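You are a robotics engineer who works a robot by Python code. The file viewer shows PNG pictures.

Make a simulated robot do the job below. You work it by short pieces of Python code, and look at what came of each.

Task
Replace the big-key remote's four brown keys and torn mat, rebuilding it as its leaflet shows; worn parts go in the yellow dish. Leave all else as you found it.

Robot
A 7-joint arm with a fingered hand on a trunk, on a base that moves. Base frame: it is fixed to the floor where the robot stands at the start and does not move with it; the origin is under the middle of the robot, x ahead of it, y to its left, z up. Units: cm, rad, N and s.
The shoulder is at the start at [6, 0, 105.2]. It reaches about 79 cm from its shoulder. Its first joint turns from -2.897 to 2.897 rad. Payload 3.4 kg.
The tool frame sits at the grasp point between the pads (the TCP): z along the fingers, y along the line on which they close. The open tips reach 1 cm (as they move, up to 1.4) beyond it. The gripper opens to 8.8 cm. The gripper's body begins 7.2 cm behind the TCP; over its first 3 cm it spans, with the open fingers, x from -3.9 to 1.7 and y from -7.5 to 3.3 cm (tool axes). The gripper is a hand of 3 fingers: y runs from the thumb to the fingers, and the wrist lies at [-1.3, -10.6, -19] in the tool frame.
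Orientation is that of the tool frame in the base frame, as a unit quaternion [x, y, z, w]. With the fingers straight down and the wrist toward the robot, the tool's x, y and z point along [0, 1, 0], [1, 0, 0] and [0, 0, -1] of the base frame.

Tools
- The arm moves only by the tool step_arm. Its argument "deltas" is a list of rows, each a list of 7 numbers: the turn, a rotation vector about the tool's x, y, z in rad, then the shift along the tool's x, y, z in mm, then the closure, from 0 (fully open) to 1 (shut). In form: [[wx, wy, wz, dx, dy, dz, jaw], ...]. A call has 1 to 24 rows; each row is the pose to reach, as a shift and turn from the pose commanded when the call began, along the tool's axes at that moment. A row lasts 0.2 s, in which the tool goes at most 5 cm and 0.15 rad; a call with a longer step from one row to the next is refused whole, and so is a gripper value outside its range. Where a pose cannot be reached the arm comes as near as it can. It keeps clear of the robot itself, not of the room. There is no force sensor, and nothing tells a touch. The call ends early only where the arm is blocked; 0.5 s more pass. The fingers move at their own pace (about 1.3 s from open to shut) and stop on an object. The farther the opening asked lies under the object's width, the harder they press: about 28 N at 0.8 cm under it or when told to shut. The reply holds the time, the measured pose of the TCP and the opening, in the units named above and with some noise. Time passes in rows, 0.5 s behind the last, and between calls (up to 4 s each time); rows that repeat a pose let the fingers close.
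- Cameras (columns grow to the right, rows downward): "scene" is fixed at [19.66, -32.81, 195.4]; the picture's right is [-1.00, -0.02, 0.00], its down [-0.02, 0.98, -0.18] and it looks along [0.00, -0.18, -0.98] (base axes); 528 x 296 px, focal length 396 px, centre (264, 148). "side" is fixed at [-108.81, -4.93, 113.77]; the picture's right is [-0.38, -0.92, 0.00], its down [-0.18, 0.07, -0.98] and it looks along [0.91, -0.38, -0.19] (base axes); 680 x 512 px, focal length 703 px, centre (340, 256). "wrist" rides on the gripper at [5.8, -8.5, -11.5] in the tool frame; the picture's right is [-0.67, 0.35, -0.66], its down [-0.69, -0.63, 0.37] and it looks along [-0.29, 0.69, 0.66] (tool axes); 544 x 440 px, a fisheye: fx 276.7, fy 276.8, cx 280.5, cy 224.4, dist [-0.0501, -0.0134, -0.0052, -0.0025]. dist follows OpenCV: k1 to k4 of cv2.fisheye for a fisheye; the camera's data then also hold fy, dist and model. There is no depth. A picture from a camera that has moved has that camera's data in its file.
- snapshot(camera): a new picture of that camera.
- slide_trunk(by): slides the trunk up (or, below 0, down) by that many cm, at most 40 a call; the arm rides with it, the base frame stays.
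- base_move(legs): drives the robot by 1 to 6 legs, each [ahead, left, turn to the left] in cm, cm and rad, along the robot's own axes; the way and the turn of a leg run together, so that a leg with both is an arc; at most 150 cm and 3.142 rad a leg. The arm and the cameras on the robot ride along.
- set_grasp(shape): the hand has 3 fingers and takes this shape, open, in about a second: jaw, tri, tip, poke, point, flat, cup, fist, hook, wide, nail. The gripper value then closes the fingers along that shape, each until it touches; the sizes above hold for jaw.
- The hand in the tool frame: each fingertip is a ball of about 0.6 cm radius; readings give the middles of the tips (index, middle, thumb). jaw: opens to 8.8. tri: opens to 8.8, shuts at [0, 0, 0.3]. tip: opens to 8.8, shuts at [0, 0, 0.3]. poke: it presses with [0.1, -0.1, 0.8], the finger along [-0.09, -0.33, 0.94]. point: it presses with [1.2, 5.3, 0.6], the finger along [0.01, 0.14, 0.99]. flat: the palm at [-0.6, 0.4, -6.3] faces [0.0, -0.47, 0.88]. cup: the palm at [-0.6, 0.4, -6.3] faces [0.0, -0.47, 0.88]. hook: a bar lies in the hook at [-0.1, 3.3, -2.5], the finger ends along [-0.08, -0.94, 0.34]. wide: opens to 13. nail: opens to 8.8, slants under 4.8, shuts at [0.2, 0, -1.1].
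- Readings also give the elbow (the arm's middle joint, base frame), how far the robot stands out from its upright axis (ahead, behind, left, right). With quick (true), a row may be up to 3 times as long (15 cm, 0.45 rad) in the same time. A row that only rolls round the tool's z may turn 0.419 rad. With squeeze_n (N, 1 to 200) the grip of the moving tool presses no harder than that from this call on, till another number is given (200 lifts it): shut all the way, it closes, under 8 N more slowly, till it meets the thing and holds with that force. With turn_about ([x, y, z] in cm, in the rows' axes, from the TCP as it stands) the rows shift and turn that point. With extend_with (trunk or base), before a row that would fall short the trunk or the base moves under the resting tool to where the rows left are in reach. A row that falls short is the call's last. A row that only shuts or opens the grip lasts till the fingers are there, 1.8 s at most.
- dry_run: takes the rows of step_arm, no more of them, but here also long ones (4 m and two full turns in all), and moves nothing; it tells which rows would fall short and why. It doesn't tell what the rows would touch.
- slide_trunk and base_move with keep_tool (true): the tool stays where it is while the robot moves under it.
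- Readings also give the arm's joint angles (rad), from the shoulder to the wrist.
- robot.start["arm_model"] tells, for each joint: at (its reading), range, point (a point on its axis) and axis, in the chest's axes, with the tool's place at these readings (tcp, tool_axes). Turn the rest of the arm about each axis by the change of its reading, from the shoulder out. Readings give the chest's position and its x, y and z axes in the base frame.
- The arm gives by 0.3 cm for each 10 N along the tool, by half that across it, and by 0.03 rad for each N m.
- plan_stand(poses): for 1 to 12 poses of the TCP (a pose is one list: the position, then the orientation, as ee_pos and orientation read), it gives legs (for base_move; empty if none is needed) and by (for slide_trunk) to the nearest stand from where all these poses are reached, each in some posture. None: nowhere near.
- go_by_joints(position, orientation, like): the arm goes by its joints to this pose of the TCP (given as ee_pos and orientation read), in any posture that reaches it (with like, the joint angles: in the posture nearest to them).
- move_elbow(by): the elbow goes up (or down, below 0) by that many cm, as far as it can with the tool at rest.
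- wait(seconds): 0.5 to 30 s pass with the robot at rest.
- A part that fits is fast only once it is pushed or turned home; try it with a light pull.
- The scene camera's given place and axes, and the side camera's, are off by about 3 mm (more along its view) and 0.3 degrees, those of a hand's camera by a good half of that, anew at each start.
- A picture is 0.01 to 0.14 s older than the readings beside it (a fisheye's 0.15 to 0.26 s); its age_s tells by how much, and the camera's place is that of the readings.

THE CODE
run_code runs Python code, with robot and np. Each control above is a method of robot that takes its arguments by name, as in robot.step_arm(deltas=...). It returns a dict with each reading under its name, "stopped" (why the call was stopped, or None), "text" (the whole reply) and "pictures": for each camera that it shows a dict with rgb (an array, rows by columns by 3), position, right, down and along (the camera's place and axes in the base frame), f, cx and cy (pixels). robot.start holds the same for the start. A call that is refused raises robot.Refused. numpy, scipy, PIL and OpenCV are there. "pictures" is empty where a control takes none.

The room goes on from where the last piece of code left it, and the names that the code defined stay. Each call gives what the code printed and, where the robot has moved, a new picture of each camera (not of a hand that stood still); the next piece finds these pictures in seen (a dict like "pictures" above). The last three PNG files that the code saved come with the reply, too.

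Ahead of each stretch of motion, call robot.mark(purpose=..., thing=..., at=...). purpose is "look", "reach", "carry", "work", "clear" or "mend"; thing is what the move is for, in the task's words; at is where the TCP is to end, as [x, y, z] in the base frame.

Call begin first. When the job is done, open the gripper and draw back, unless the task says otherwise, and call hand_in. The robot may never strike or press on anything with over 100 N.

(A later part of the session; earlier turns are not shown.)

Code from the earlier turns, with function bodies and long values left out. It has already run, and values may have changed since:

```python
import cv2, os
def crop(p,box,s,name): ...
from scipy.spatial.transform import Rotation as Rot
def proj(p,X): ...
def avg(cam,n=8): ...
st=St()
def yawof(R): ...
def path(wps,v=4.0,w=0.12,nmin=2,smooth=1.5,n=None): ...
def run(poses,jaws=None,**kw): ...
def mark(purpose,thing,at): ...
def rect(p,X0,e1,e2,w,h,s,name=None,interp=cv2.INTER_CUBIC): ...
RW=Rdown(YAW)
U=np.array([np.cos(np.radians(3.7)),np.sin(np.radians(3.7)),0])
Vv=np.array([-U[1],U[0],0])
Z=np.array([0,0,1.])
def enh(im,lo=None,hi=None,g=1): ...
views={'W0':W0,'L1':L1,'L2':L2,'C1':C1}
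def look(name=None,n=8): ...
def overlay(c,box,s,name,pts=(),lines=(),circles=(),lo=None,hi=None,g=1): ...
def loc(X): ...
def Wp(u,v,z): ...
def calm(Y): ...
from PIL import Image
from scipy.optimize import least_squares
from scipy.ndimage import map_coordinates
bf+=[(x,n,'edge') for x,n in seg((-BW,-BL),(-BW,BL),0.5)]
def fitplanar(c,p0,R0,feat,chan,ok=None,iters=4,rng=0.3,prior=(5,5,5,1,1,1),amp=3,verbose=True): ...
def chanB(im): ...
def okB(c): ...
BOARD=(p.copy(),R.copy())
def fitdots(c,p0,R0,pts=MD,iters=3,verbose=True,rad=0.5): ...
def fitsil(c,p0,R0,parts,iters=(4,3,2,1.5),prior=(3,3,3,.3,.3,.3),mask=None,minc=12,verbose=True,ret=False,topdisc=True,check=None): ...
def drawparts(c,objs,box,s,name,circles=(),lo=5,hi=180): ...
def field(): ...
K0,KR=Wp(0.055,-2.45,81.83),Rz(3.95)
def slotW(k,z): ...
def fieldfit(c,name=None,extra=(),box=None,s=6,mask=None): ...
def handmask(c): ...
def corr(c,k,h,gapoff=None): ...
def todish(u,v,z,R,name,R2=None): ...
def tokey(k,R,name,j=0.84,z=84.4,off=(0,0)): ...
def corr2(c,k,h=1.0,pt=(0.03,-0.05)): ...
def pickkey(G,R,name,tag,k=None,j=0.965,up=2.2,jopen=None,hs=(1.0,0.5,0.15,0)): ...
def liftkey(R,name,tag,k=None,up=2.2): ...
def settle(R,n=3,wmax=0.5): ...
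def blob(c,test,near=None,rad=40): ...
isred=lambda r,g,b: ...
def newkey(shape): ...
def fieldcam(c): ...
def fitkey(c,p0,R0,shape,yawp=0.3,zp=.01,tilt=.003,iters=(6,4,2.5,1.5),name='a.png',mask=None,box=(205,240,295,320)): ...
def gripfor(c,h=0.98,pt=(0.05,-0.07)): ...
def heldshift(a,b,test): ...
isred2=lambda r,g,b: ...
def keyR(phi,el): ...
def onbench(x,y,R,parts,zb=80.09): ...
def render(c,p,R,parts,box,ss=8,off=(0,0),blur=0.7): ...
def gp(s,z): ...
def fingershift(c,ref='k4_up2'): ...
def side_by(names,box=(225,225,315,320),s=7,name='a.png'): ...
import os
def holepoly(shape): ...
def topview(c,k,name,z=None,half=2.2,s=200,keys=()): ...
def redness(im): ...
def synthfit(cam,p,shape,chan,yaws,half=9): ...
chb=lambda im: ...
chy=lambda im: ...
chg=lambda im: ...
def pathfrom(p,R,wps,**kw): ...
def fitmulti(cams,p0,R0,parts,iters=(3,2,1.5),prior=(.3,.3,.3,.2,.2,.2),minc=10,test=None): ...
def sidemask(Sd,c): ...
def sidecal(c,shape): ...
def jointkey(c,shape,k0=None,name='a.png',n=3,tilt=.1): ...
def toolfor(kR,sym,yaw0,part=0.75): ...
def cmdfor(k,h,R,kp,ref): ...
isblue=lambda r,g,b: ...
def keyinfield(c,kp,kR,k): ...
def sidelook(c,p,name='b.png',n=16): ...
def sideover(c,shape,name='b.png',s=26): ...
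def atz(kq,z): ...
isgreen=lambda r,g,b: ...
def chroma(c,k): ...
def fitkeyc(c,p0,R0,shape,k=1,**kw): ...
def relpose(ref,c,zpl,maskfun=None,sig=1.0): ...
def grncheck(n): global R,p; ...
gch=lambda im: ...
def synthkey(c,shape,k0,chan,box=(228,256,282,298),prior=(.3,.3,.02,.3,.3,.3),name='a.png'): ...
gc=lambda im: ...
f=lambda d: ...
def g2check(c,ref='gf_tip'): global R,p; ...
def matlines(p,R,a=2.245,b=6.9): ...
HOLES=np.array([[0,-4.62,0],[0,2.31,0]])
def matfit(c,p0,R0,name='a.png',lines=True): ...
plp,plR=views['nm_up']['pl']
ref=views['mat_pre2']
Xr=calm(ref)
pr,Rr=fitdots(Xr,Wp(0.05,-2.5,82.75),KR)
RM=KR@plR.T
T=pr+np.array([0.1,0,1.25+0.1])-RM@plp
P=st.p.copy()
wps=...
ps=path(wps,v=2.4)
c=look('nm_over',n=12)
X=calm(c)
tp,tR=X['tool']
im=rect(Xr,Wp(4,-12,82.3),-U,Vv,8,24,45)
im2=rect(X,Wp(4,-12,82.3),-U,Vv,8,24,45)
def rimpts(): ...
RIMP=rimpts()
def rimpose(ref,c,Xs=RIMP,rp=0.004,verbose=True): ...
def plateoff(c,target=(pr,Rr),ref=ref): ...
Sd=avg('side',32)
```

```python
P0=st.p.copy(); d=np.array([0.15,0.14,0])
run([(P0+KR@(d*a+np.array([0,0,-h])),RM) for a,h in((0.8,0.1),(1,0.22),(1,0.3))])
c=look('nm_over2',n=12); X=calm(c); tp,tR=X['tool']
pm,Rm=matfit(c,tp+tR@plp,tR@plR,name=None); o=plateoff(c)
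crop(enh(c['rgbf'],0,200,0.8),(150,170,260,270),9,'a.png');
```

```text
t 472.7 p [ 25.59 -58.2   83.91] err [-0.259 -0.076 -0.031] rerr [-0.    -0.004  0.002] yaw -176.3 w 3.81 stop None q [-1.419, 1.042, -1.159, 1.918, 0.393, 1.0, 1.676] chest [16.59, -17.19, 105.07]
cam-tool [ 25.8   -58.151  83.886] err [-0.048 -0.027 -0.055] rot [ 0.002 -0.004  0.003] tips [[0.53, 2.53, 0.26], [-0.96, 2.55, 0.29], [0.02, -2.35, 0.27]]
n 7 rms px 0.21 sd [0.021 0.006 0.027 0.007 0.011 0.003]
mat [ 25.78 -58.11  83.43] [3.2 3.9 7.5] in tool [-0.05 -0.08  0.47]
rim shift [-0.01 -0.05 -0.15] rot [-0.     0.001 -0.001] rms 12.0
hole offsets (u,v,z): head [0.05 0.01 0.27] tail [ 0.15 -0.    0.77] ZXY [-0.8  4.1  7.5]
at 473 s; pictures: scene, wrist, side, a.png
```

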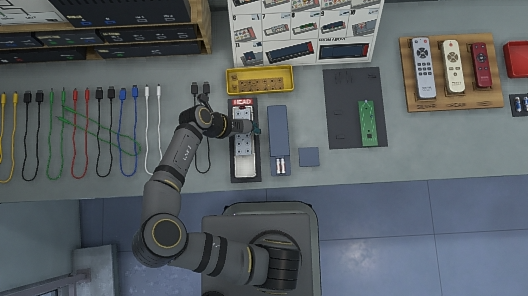

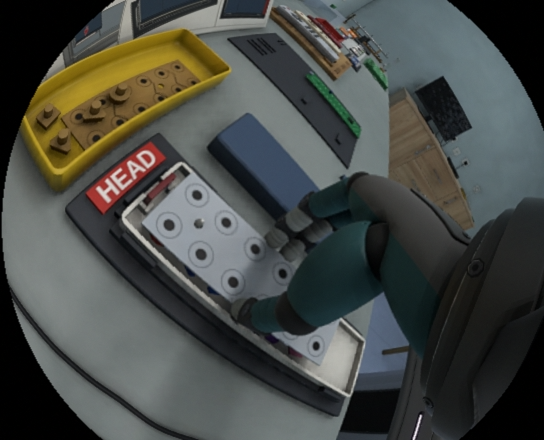

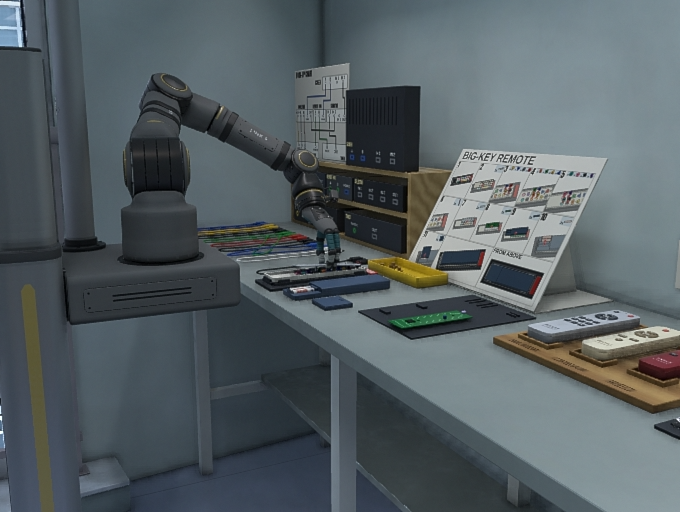

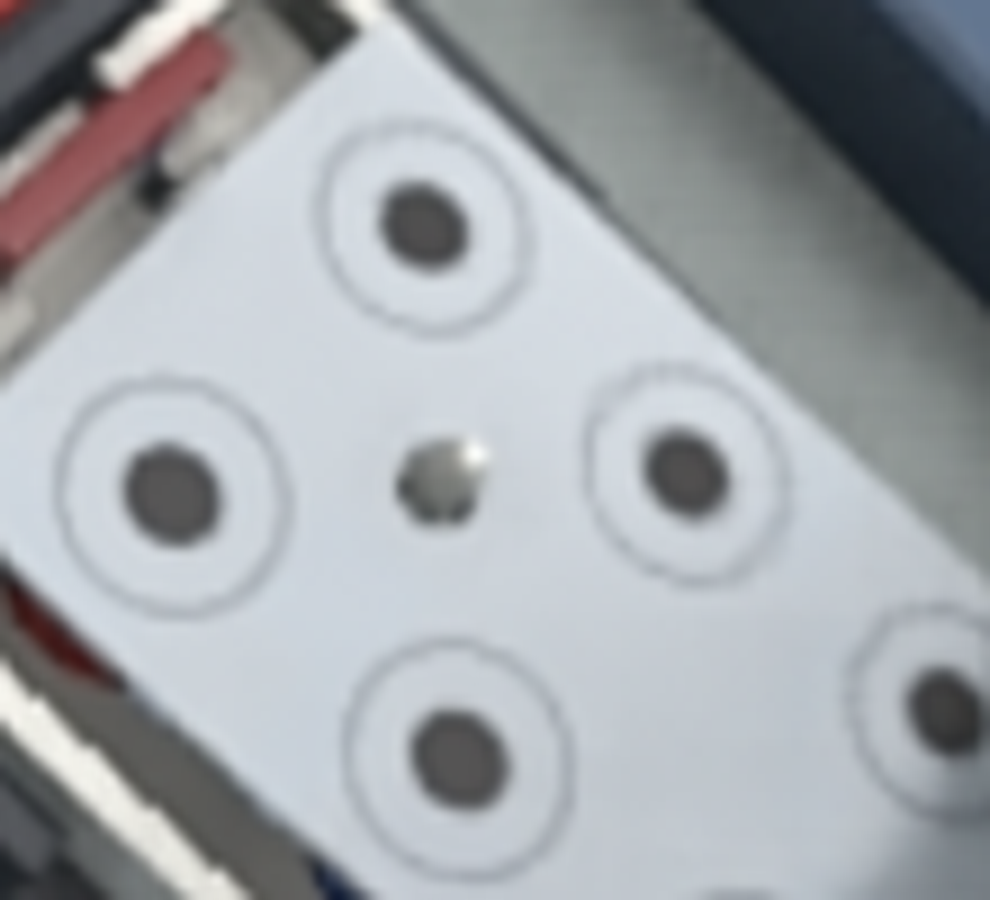

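```python
P0=st.p.copy(); d=np.array([-0.1,0.0,0])
run([(P0+KR@(d*a+np.array([0,0,-h])),RM) for a,h in((1,0.05),(1,0.2),(1,0.35),(1,0.42))])
c=look('nm_in',n=12); X=calm(c); tp,tR=X['tool']
pm,Rm=matfit(c,pm-0.3*Z,Rm,name='a.png'); o=plateoff(c)
Sd=avg('side',32); crop(enh(Sd['rgbf'],10,200,0.8),(285,245,365,290),14,'b.png');
```

```text
t 474.0 p [ 25.61 -58.24  83.45] err [-0.139 -0.109 -0.071] rerr [-0.    -0.004  0.002] yaw -176.3 w 3.81 stop None q [-1.41, 1.049, -1.148, 1.918, 0.4, 0.99, 1.676] chest [16.62, -17.19, 105.07]
cam-tool [ 25.632 -58.282  83.354] err [-0.117 -0.151 -0.166] rot [ 0.    -0.004  0.003] tips [[0.53, 2.53, 0.26], [-0.96, 2.55, 0.29], [0.0, -2.57, 0.21]]
n 6 rms px 0.13 sd [0.026 0.007 0.032 0.009 0.019 0.002]
mat [ 25.76 -58.17  83.31] [ 4.1 -0.6 16.5] in tool [-0.08 -0.15  0.1 ]
rim shift [-0.    0.02 -0.09] rot [-0.003 -0.003  0.001] rms 7.2
hole offsets (u,v,z): head [0.13 0.03 0.58] tail [0.1  0.02 0.52] ZXY [ 0.2 -0.5 16.3]
at 474 s; pictures: scene, wrist, side, a.png, b.png
```

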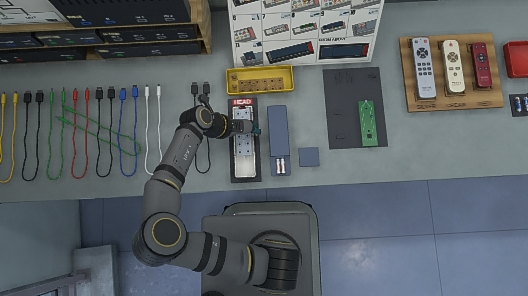

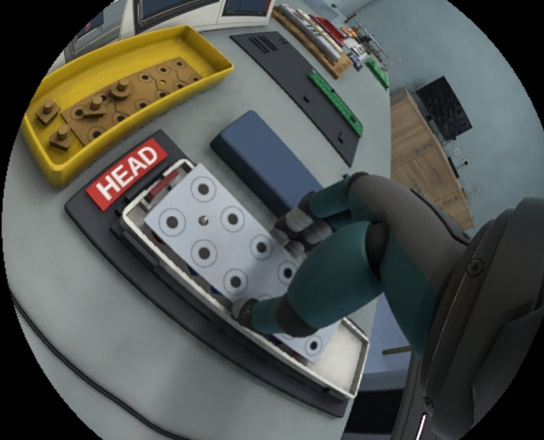

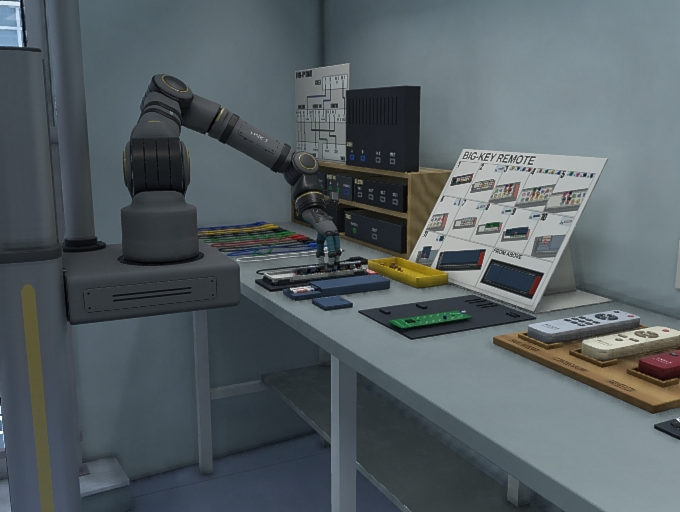

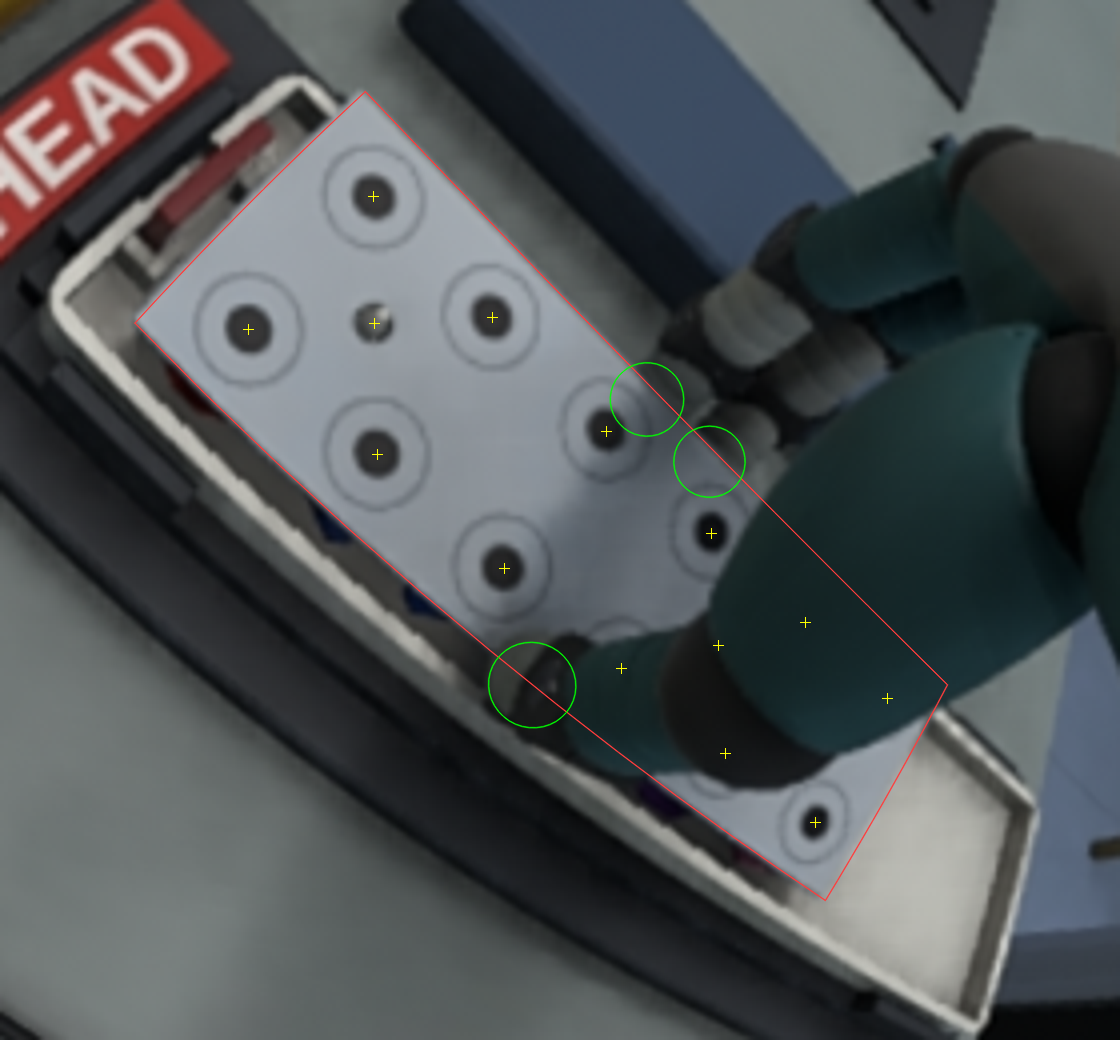

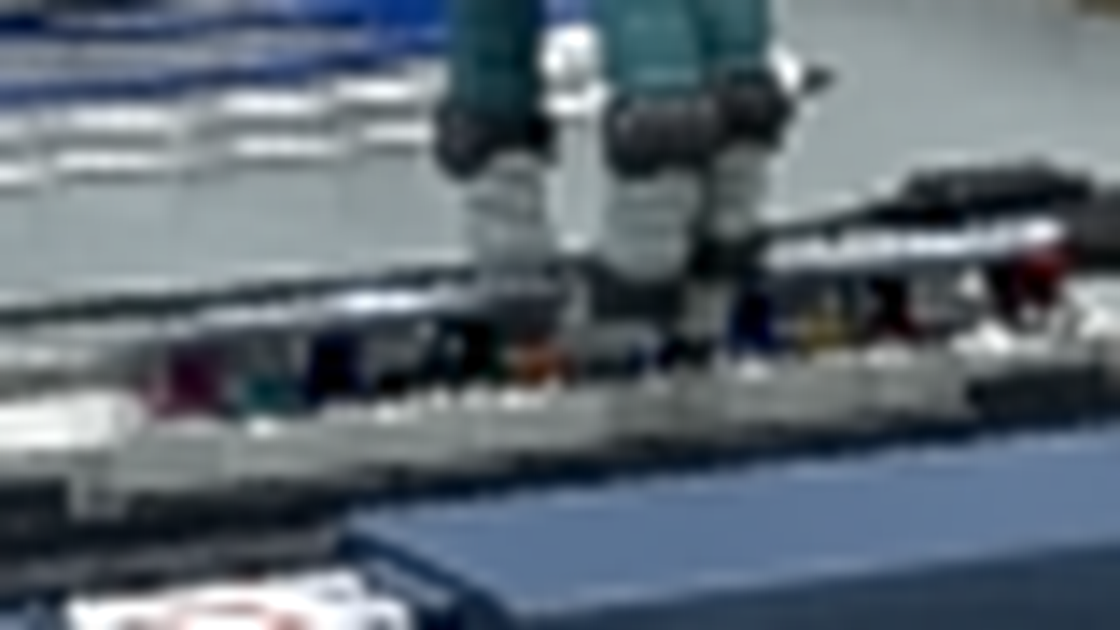

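```python
mark('clear','new mat',st.p+2.5*Z)
P0=st.p.copy()
run([(P0,RM)]*3,[0.48,0.42,0.38])
c=look('nm_open',n=12); X=calm(c); tp,tR=X['tool']
pm,Rm=matfit(c,pr,Rr,name='a.png'); o=plateoff(c)
Sd=avg('side',32); crop(enh(Sd['rgbf'],10,200,0.8),(285,245,365,290),14,'b.png');
```

```text
t 475.6 p [ 25.6  -58.25  83.46] err [-0.149 -0.119 -0.061] rerr [-0.    -0.004  0.002] yaw -176.3 w 5.47 stop None q [-1.412, 1.049, -1.148, 1.918, 0.4, 0.99, 1.676] chest [16.62, -17.19, 105.07]
cam-tool [ 25.621 -58.284  83.364] err [-0.128 -0.153 -0.157] rot [ 0.    -0.004  0.003] tips [[0.56, 3.32, 0.32], [-0.98, 3.28, 0.32], [0.0, -3.3, 0.26]]
n 7 rms px 0.13 sd [0.024 0.007 0.031 0.006 0.009 0.004]
mat [ 25.68 -58.18  82.83] [ 4.  -0.4 -0.2] in tool [-0.08 -0.07  0.58]
rim shift [-0.01  0.02 -0.09] rot [-0.002 -0.003  0.001] rms 6.3
hole offsets (u,v,z): head [0.03 0.02 0.08] tail [0.01 0.02 0.04] ZXY [ 0.1 -0.3 -0.4]
at 476 s; pictures: scene, wrist, side, a.png, b.png
```

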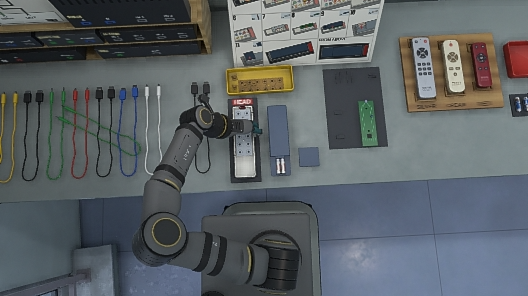

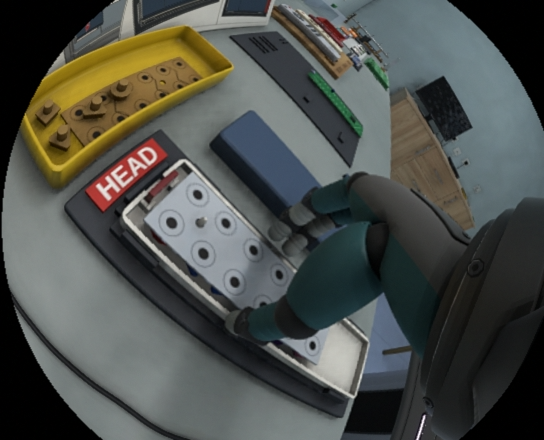

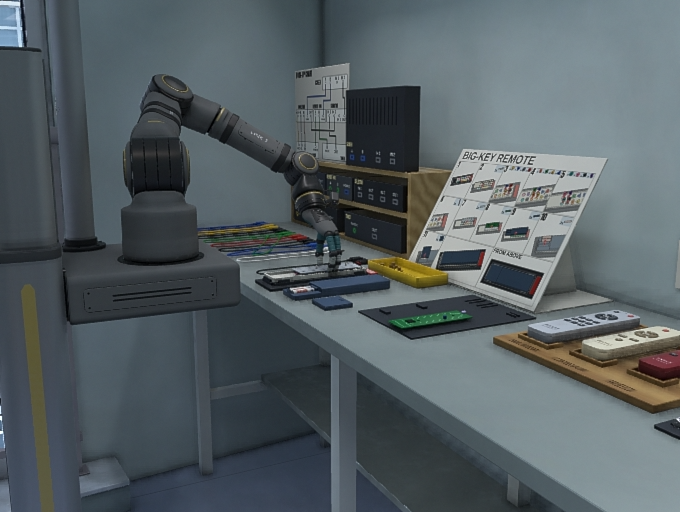

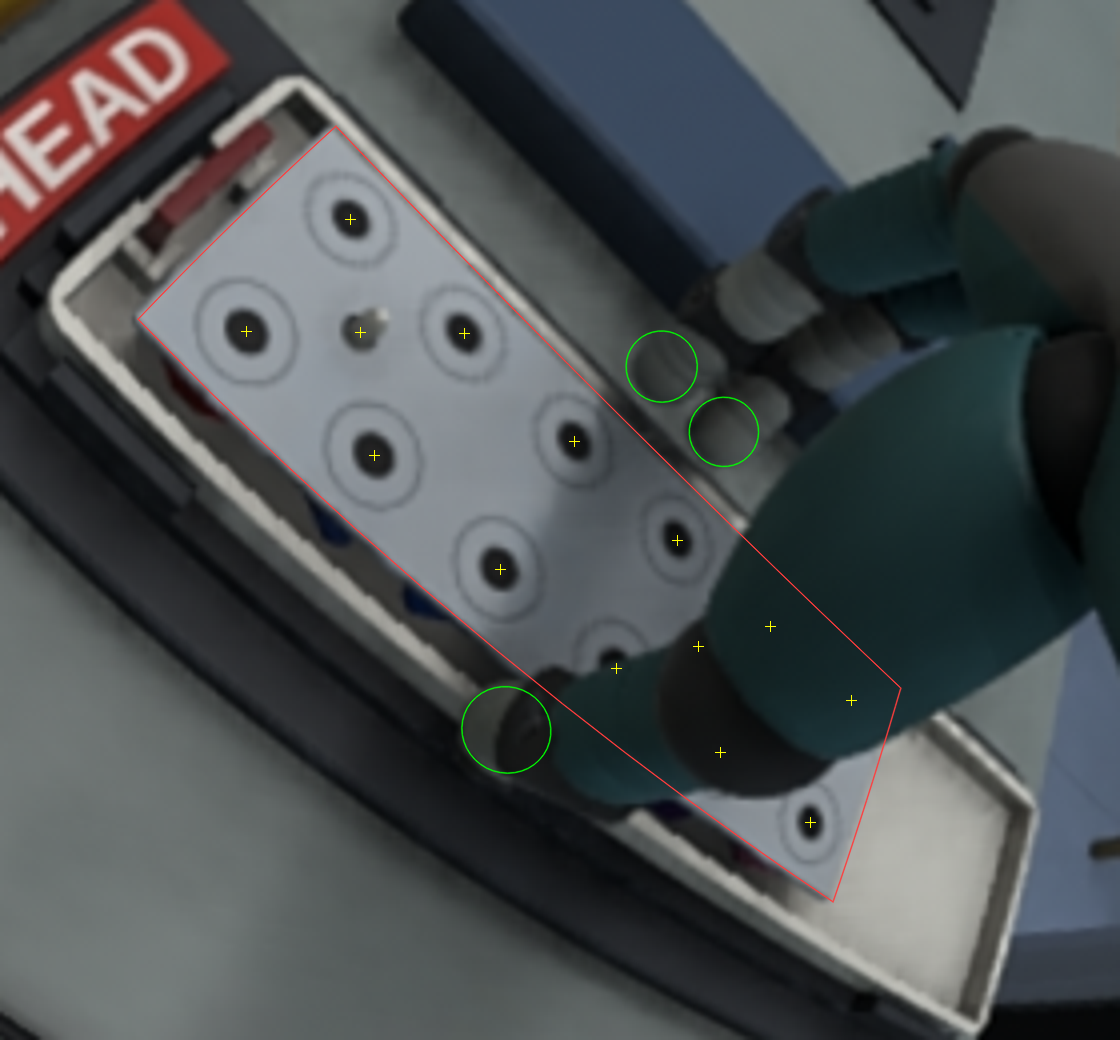

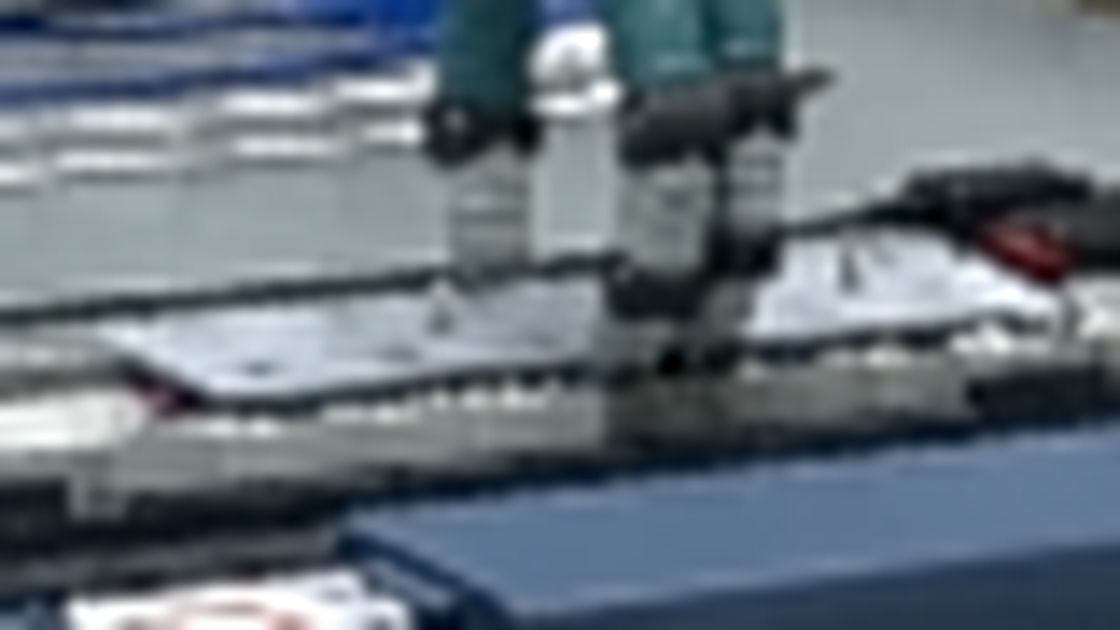

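```python
P=st.p.copy(); PB_=np.array([-11.15,-62.1,83.0]); mark('reach','board',[-11.15,-62.1,81.4])
wps=[(P+np.array([0,0,1.0]),RM),(P+np.array([-2.0,-0.2,2.2]),RW),(np.array([7,-60.2,86.0]),RW),(PB_+np.array([2.0,0.1,1.6]),RW),(PB_,RW)]
run([(P+0.3*Z,RM)]+pathfrom(P+0.3*Z,RM,wps,v=3.6),0.38)
c=look('bd_above',n=12); X=calm(c); tp,tR=X['tool']
def boardfit(c,p0,R0,name='a.png'):
    X=calm(c); tp,tR=X['tool']; p,R=fitplanar(X,p0,R0,bf,chanB,okB(X)); c['pl']=((p-tp)@tR,tR.T@R)
    print('board',p.round(2),Rot.from_matrix(R).as_euler('ZXY',degrees=True).round(1),'in tool',c['pl'][0].round(2))
    if name: overlay(X,(110,140,390,400),4,name,pts=[p+R[:,:2]@x for x,_,_ in bf[::3]],lines=matlines(p,R),circles=[(tp+tR@t,0.57) for t in c['tips']],lo=5,hi=180,g=0.8)
    return p,R
pb,Rb=boardfit(c,*BOARD)
ref=views['board2']; pr,Rr=boardfit(ref,Wp(0.05,-2.5,82.88),KR,name=None); print('board was',loc(pr).round(2))
S=avg('scene',12); crop(S,(225,95,265,185),10,'b.png');
```

```text
t 479.4 p [-11.37 -62.18  83.08] err [-0.22 -0.08  0.08] rerr [ 0.002 -0.004 -0.002] yaw -176.2 w 5.44 stop None q [-0.278, 0.962, -0.963, 1.792, 0.333, 0.428, 0.942] chest [16.54, -17.22, 105.07]
cam-tool [-11.314 -62.171  82.894] err [-0.164 -0.071 -0.106] rot [ 0.003 -0.004 -0.001] tips [[0.56, 3.32, 0.32], [-0.98, 3.28, 0.32], [0.0, -3.3, 0.26]]
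n 155 med 0.01 sd [0.011 0.005 0.018 0.003 0.003 0.002]
board [-11.25 -61.97  81.16] [ 3.7  0.3 -0.1] in tool [-0.19 -0.1   1.82]
n 154 med 0.01 sd [0.013 0.006 0.018 0.004 0.003 0.002]
board [ 25.67 -58.21  82.79] [ 3.8 -0.1 -0. ] in tool [0.05 0.04 0.7 ]
board was [ 0.03 -2.51 82.79]
at 479 s; pictures: scene, wrist, side, a.png, b.png
```

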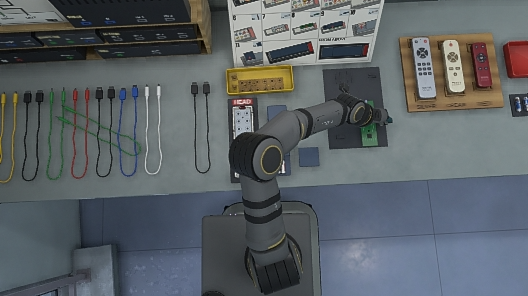

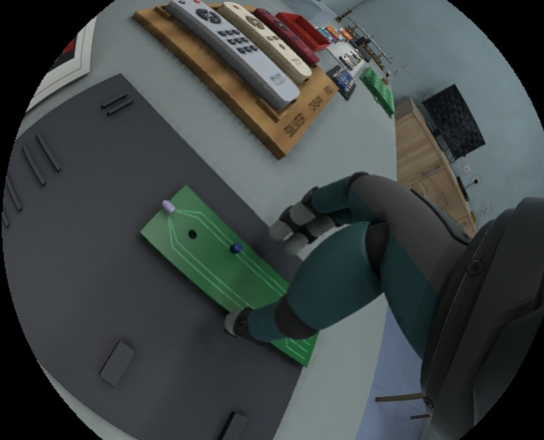

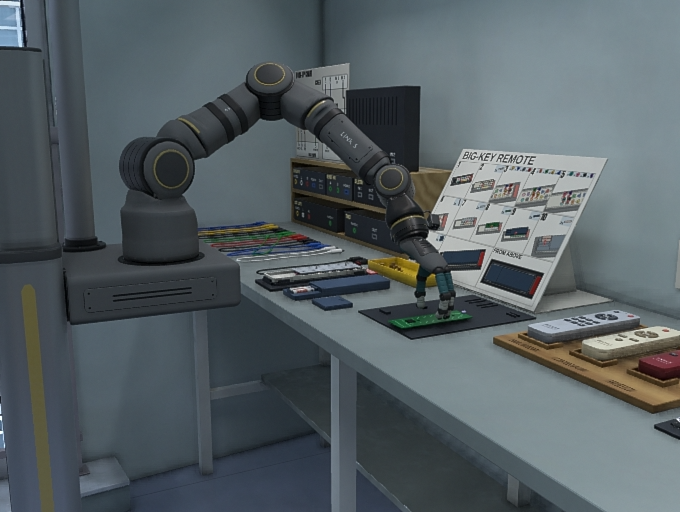

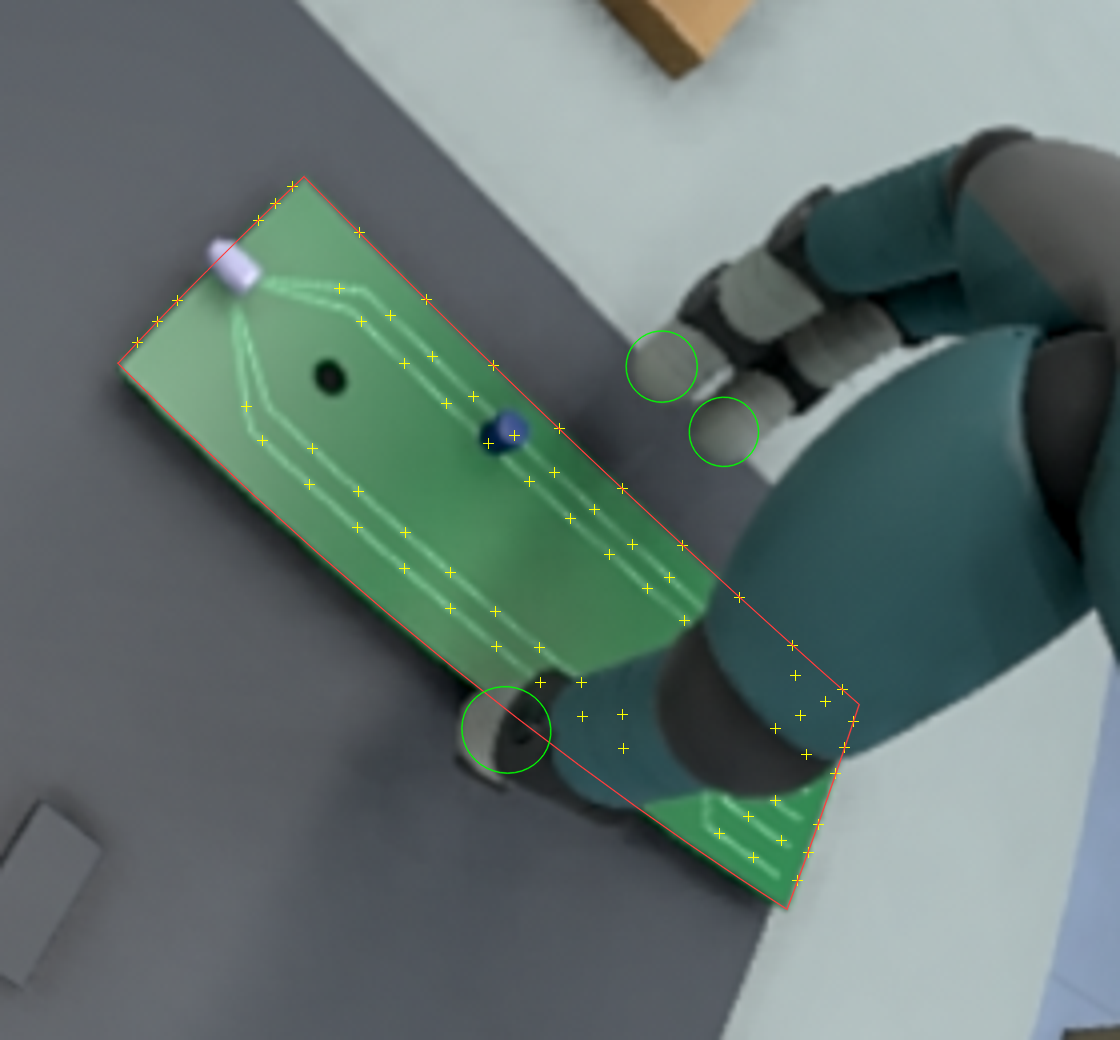

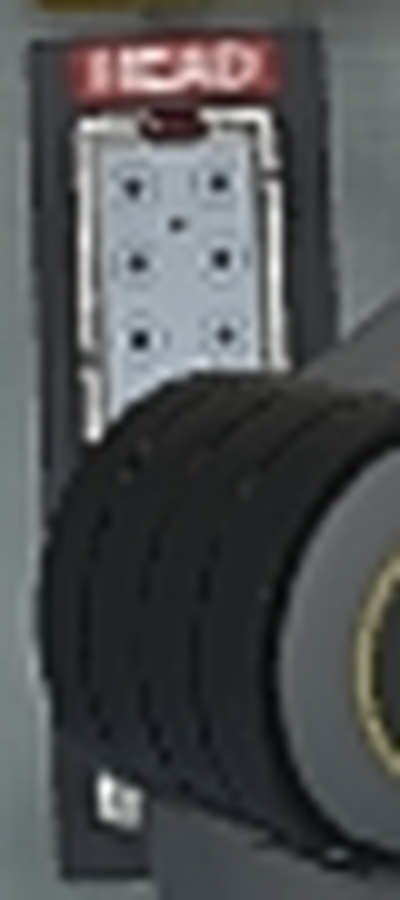

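```python
G=st.p+RW@np.array([-0.09,-0.08,1.70]); mark('reach','board',G)
run(path([(G,RW)],v=0.6),0.42)
c=look('bd_down',n=12); pb,Rb=boardfit(c,pb,Rb)
Sd=avg('side',24); u,v=proj(Sd,pb).round().astype(int); crop(enh(Sd['rgbf'],0,170,0.7),(u-30,v-25,u+30,v+15),18,'b.png');
```

```text
t 480.7 p [-11.2  -62.14  81.3 ] err [-0.124 -0.135  0.   ] rerr [ 0.    -0.003 -0.002] yaw -176.2 w 5.22 stop None q [-0.265, 0.995, -0.937, 1.791, 0.347, 0.398, 0.955] chest [16.56, -17.19, 105.09]
cam-tool [-11.194 -62.066  81.4  ] err [-0.118 -0.061  0.1  ] rot [-0.001 -0.002 -0.001] tips [[0.51, 3.15, 0.3], [-0.84, 3.11, 0.29], [0.0, -3.2, 0.3]]
n 154 med 0.01 sd [0.012 0.006 0.017 0.003 0.003 0.002]
board [-11.33 -62.    80.99] [3.7 0.1 0.2] in tool [-0.11  0.12  0.36]
at 481 s; pictures: scene, wrist, side, a.png, b.png
```

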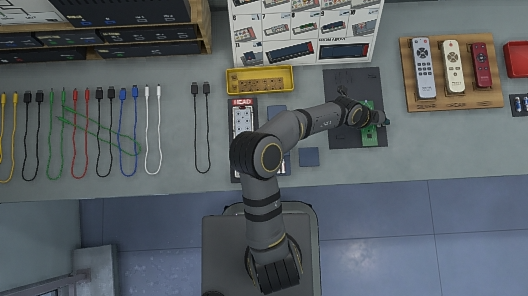

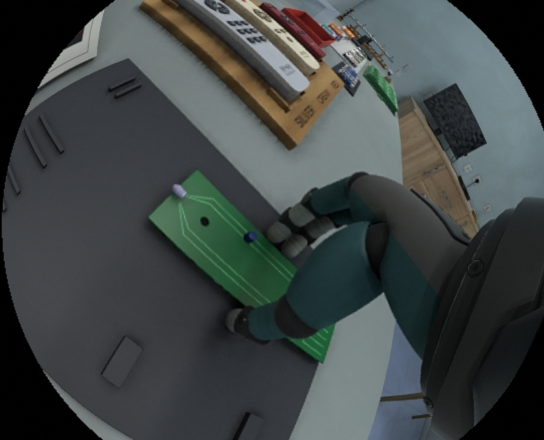

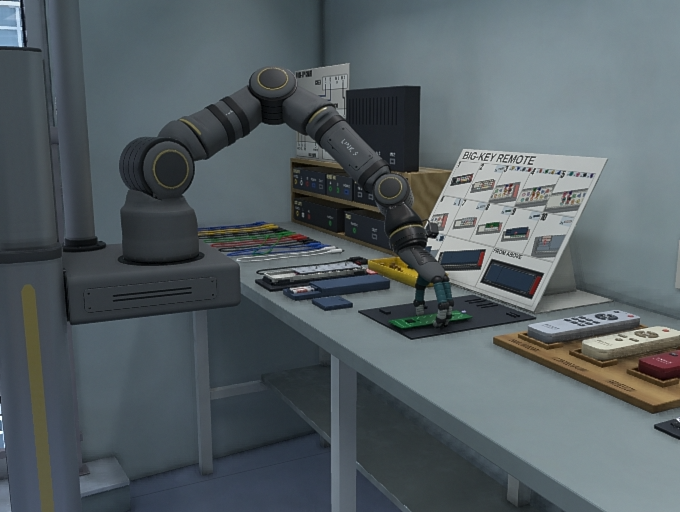

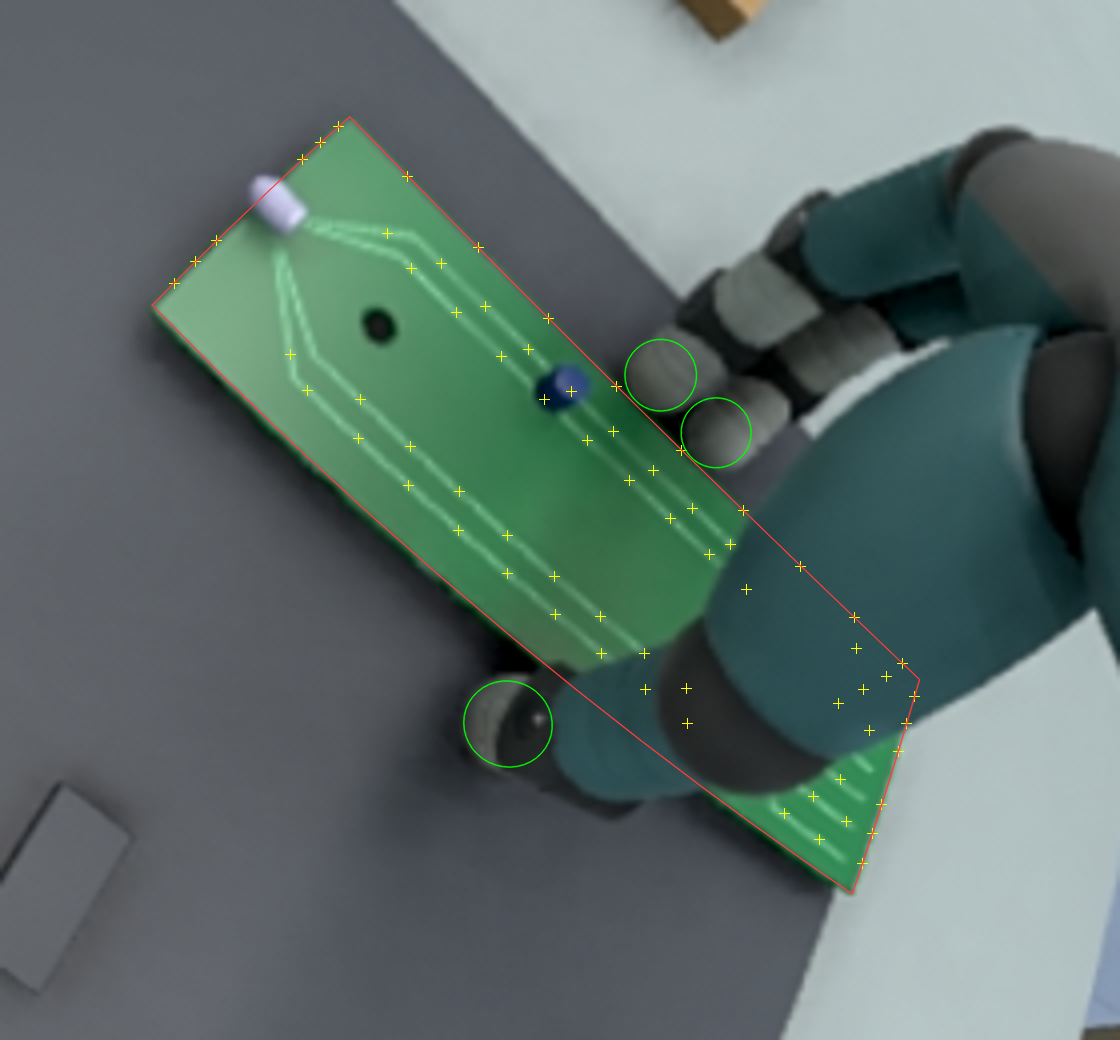

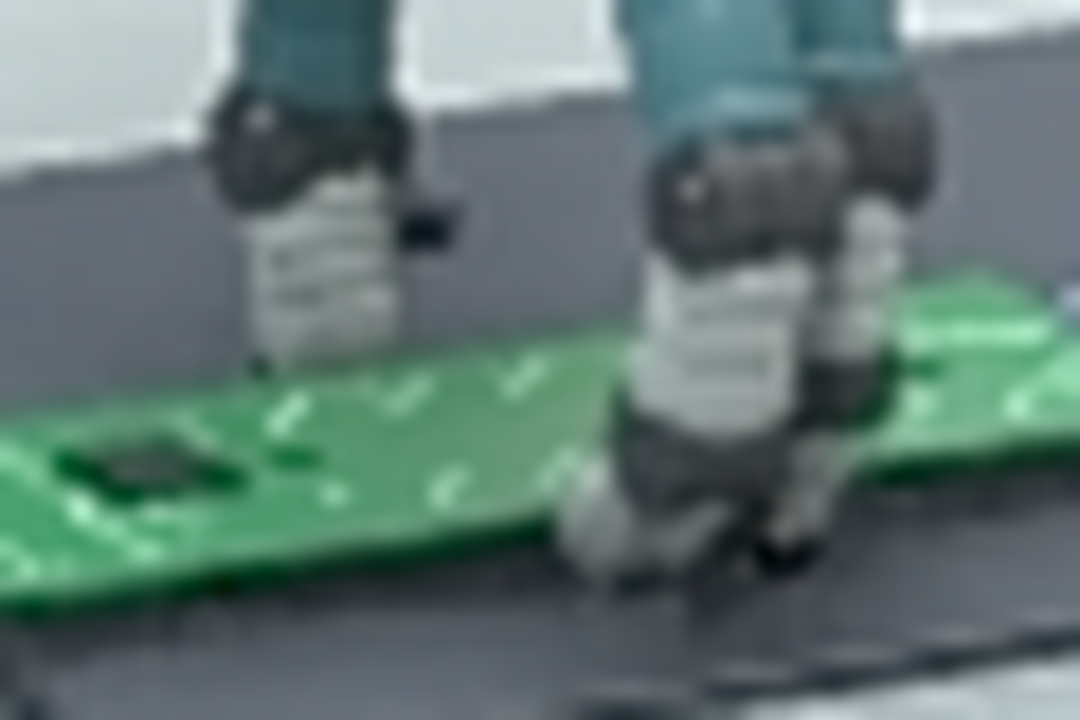

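```python
G=st.p+RW@np.array([0.0,0.12,0.22])
run([(G,RW),(G,RW)])
c=look('bd_down2',n=12); pb,Rb=boardfit(c,pb,Rb,name=None)
Sd=avg('side',24); crop(enh(Sd['rgbf'],0,170,0.7),(u-30,v-25,u+30,v+15),18,'b.png');
```

```text
t 481.5 p [-11.33 -62.16  81.31] err [-0.134 -0.147  0.23 ] rerr [-0.001  0.001 -0.003] yaw -176.1 w 4.86 stop None q [-0.264, 1.0, -0.937, 1.791, 0.347, 0.393, 0.956] chest [16.6, -17.16, 105.08]
cam-tool [-11.323 -62.001  81.235] err [-0.127  0.012  0.155] rot [-0.006 -0.001 -0.   ] tips [[0.51, 3.15, 0.3], [-0.94, 3.03, 0.28], [0.04, -3.27, 0.19]]
n 153 med 0.01 sd [0.012 0.006 0.016 0.003 0.003 0.002]
board [-11.3  -61.97  81.04] [3.7 0.2 0.3] in tool [-0.11 -0.04  0.24]
at 482 s; pictures: scene, wrist, side, b.png
```

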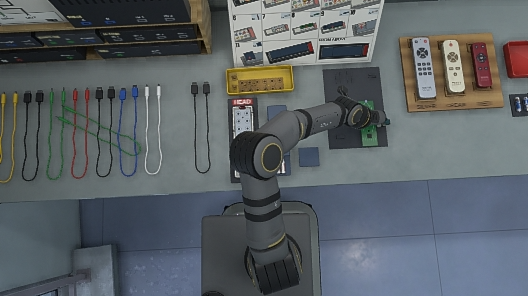

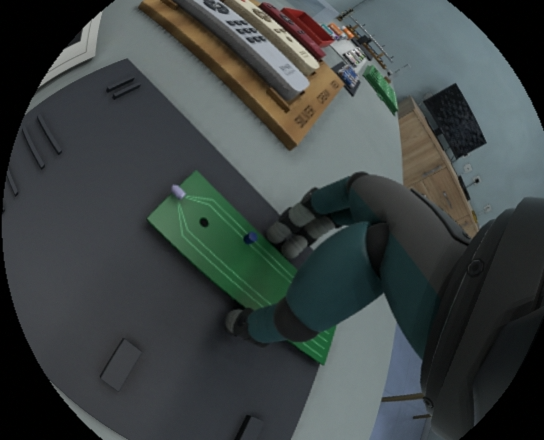

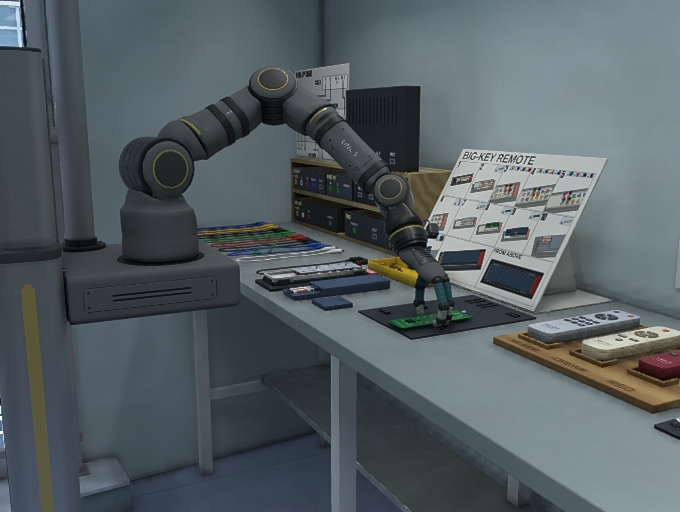

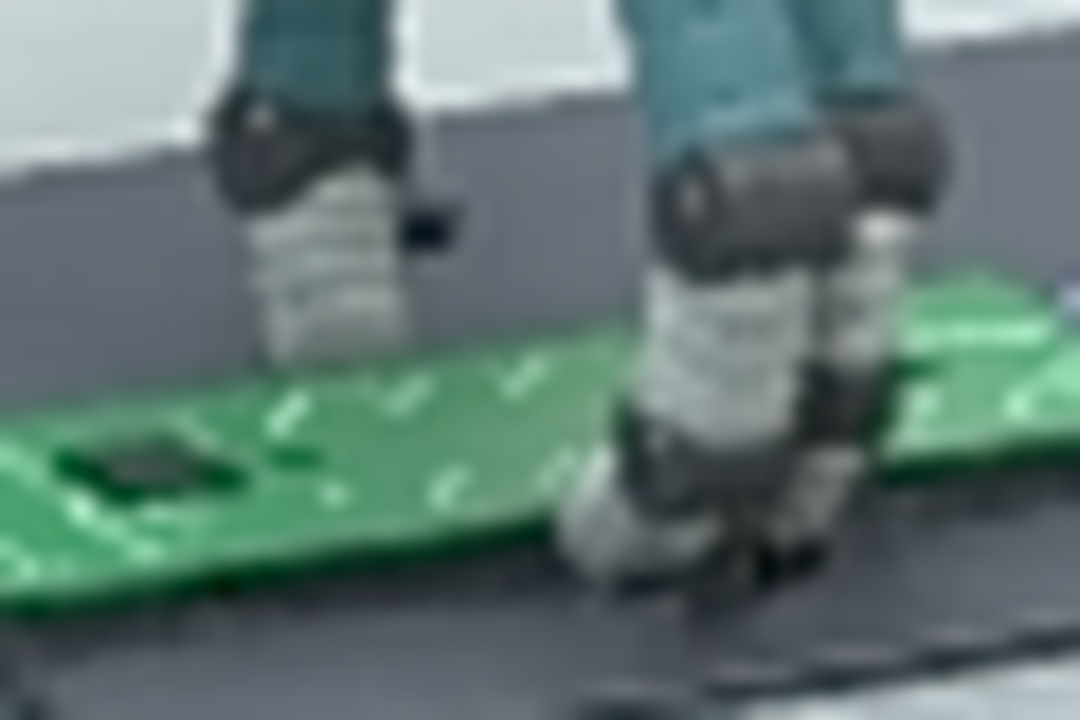

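```python
for n in('board2','board_gripped','board_up','board_up2','board_on_rests'):
    v=views[n]; Xv=calm(v); tp,tR=Xv['tool']
    p0=tp+tR@np.array([0,0,0.65]); print(n,v['tips'].round(2).tolist())
    boardfit(v,p0,KR,name=None)
ims=[np.array(crop(enh(views[n]['rgbf'],0,170,0.7),(255,205,325,275),8,'tmp.png')) for n in('board_gripped','board_up','board_on_rests')]+[np.array(crop(enh(views[n]['rgbf'],0,170,0.7),(215,280,285,350),8,'tmp.png')) for n in('board_gripped','board_up','board_on_rests')]
Image.fromarray(np.vstack([np.hstack(ims[:3]),np.hstack(ims[3:])])).save('a.png'); os.remove('tmp.png')
```

```text
board2 [[0.48, 3.48, 0.27], [-0.91, 3.52, 0.4], [0.07, -3.48, 0.35]]
n 154 med 0.01 sd [0.013 0.006 0.017 0.004 0.003 0.002]
board [ 25.67 -58.21  82.79] [ 3.8 -0.  -0. ] in tool [0.05 0.04 0.7 ]
board_gripped [[0.48, 1.89, 0.38], [-0.85, 2.18, 0.32], [0.02, -2.26, 0.14]]
n 146 med 0.01 sd [0.012 0.005 0.017 0.003 0.003 0.002]
board [ 25.73 -58.14  82.9 ] [ 3.8 -0.3 -0.1] in tool [-0.02 -0.12  0.68]
board_up [[0.43, 1.59, 0.21], [-0.89, 1.8, 0.31], [-0.02, -2.01, 0.18]]
n 135 med 0.01 sd [0.013 0.008 0.018 0.003 0.003 0.002]
board [ 25.83 -58.14  84.28] [ 4.1  1.  -0.4] in tool [-0.02 -0.09  0.61]
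board_up2 [[0.43, 1.59, 0.21], [-0.89, 1.8, 0.31], [-0.02, -2.01, 0.18]]
n 136 med 0.01 sd [0.014 0.007 0.019 0.004 0.004 0.002]
board [ 25.84 -58.13  84.29] [ 4.2  0.9 -0.5] in tool [-0.02 -0.1   0.6 ]
board_on_rests [[0.43, 1.59, 0.21], [-0.98, 1.52, 0.16], [0.07, -1.87, 0.08]]
n 134 med 0.01 sd [0.012 0.006 0.017 0.003 0.003 0.002]
board [-11.39 -61.99  81.22] [ 6.   1.2 -1.4] in tool [0.   0.   0.49]
at 482 s; pictures: a.png
```

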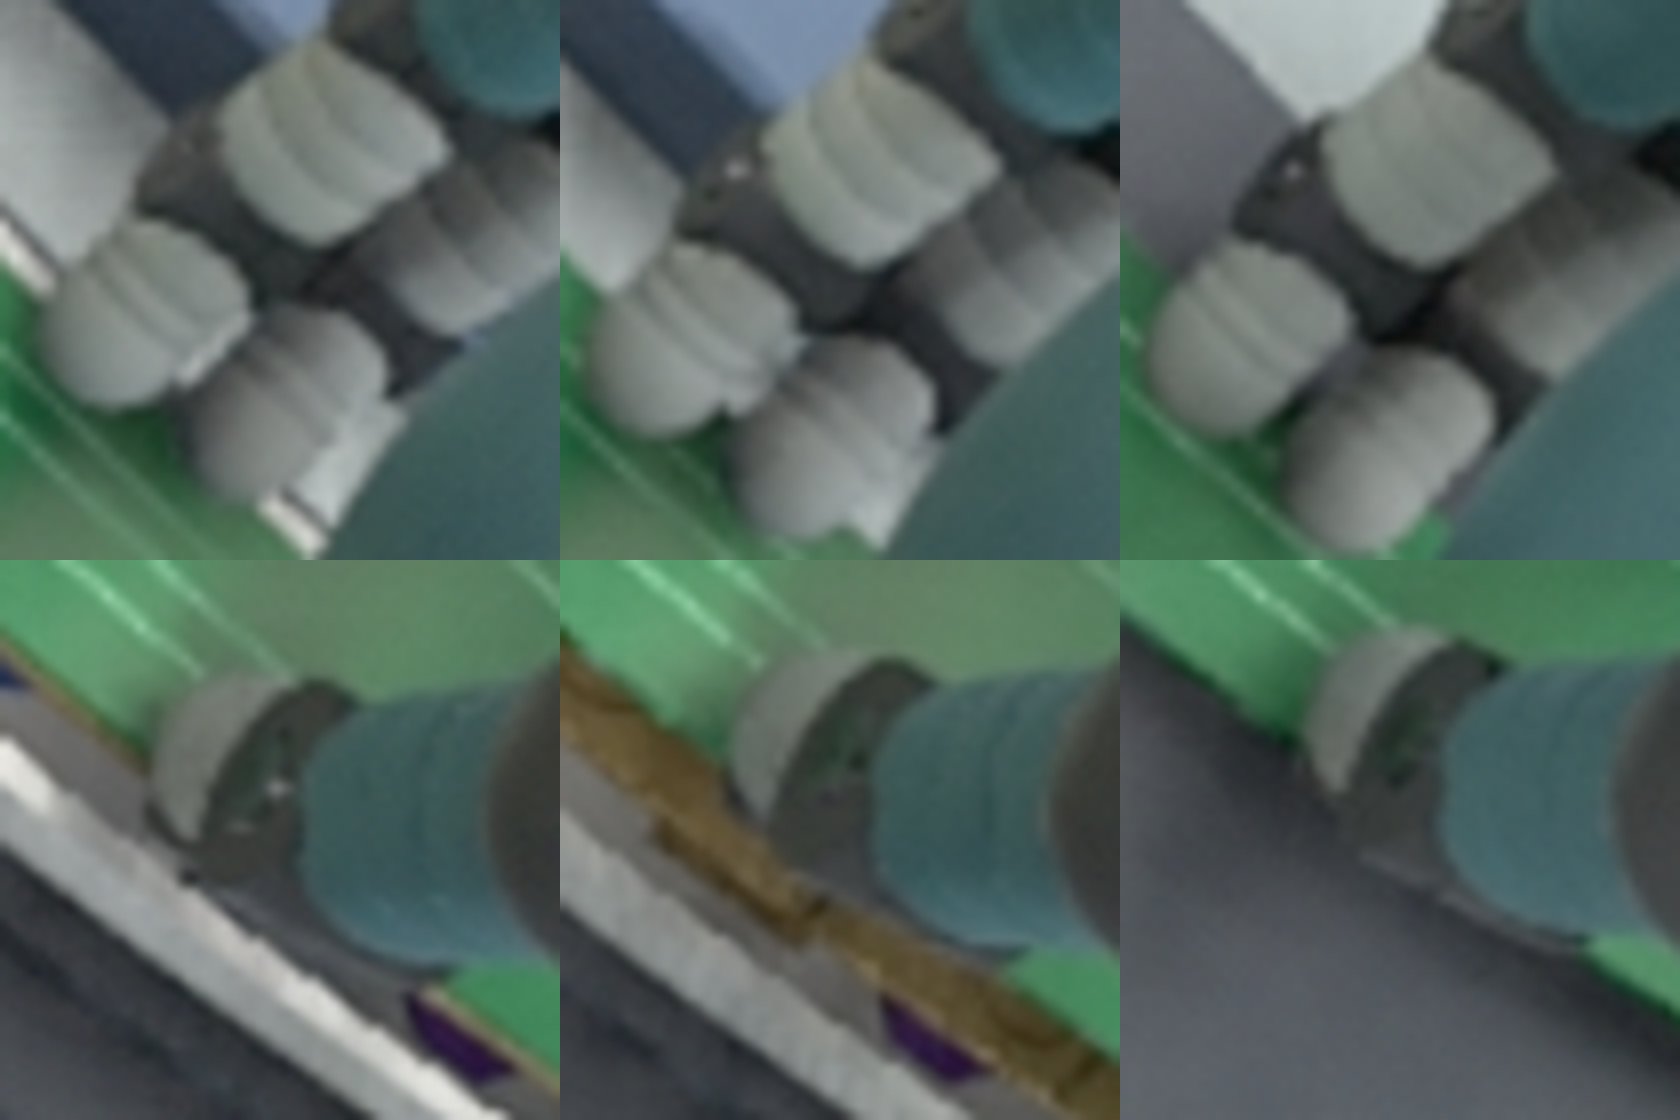

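```python
G=st.p.copy(); G[2]=81.82; G=G+RW@np.array([-0.05,0,0]); mark('reach','board',G)
run([(G-0.3*Z,RW),(G,RW),(G,RW)])
c=look('bd_down3',n=12); pb,Rb=boardfit(c,pb,Rb,name=None)
```

```text
t 482.6 p [-11.27 -62.02  81.75] err [-0.071 -0.057 -0.07 ] rerr [ 0.002 -0.004 -0.002] yaw -176.2 w 5.15 stop None q [-0.265, 0.984, -0.942, 1.794, 0.342, 0.403, 0.949] chest [16.51, -17.09, 105.07]
cam-tool [-11.147 -62.024  81.713] err [ 0.052 -0.061 -0.107] rot [ 0.002 -0.004  0.   ] tips [[0.51, 3.15, 0.3], [-0.96, 3.22, 0.43], [0.06, -3.25, 0.31]]
n 152 med 0.01 sd [0.012 0.006 0.017 0.003 0.003 0.002]
board [-11.16 -61.98  81.14] [ 3.7  0.2 -0.1] in tool [-0.04 -0.05  0.59]
at 483 s; pictures: scene, wrist, side
```

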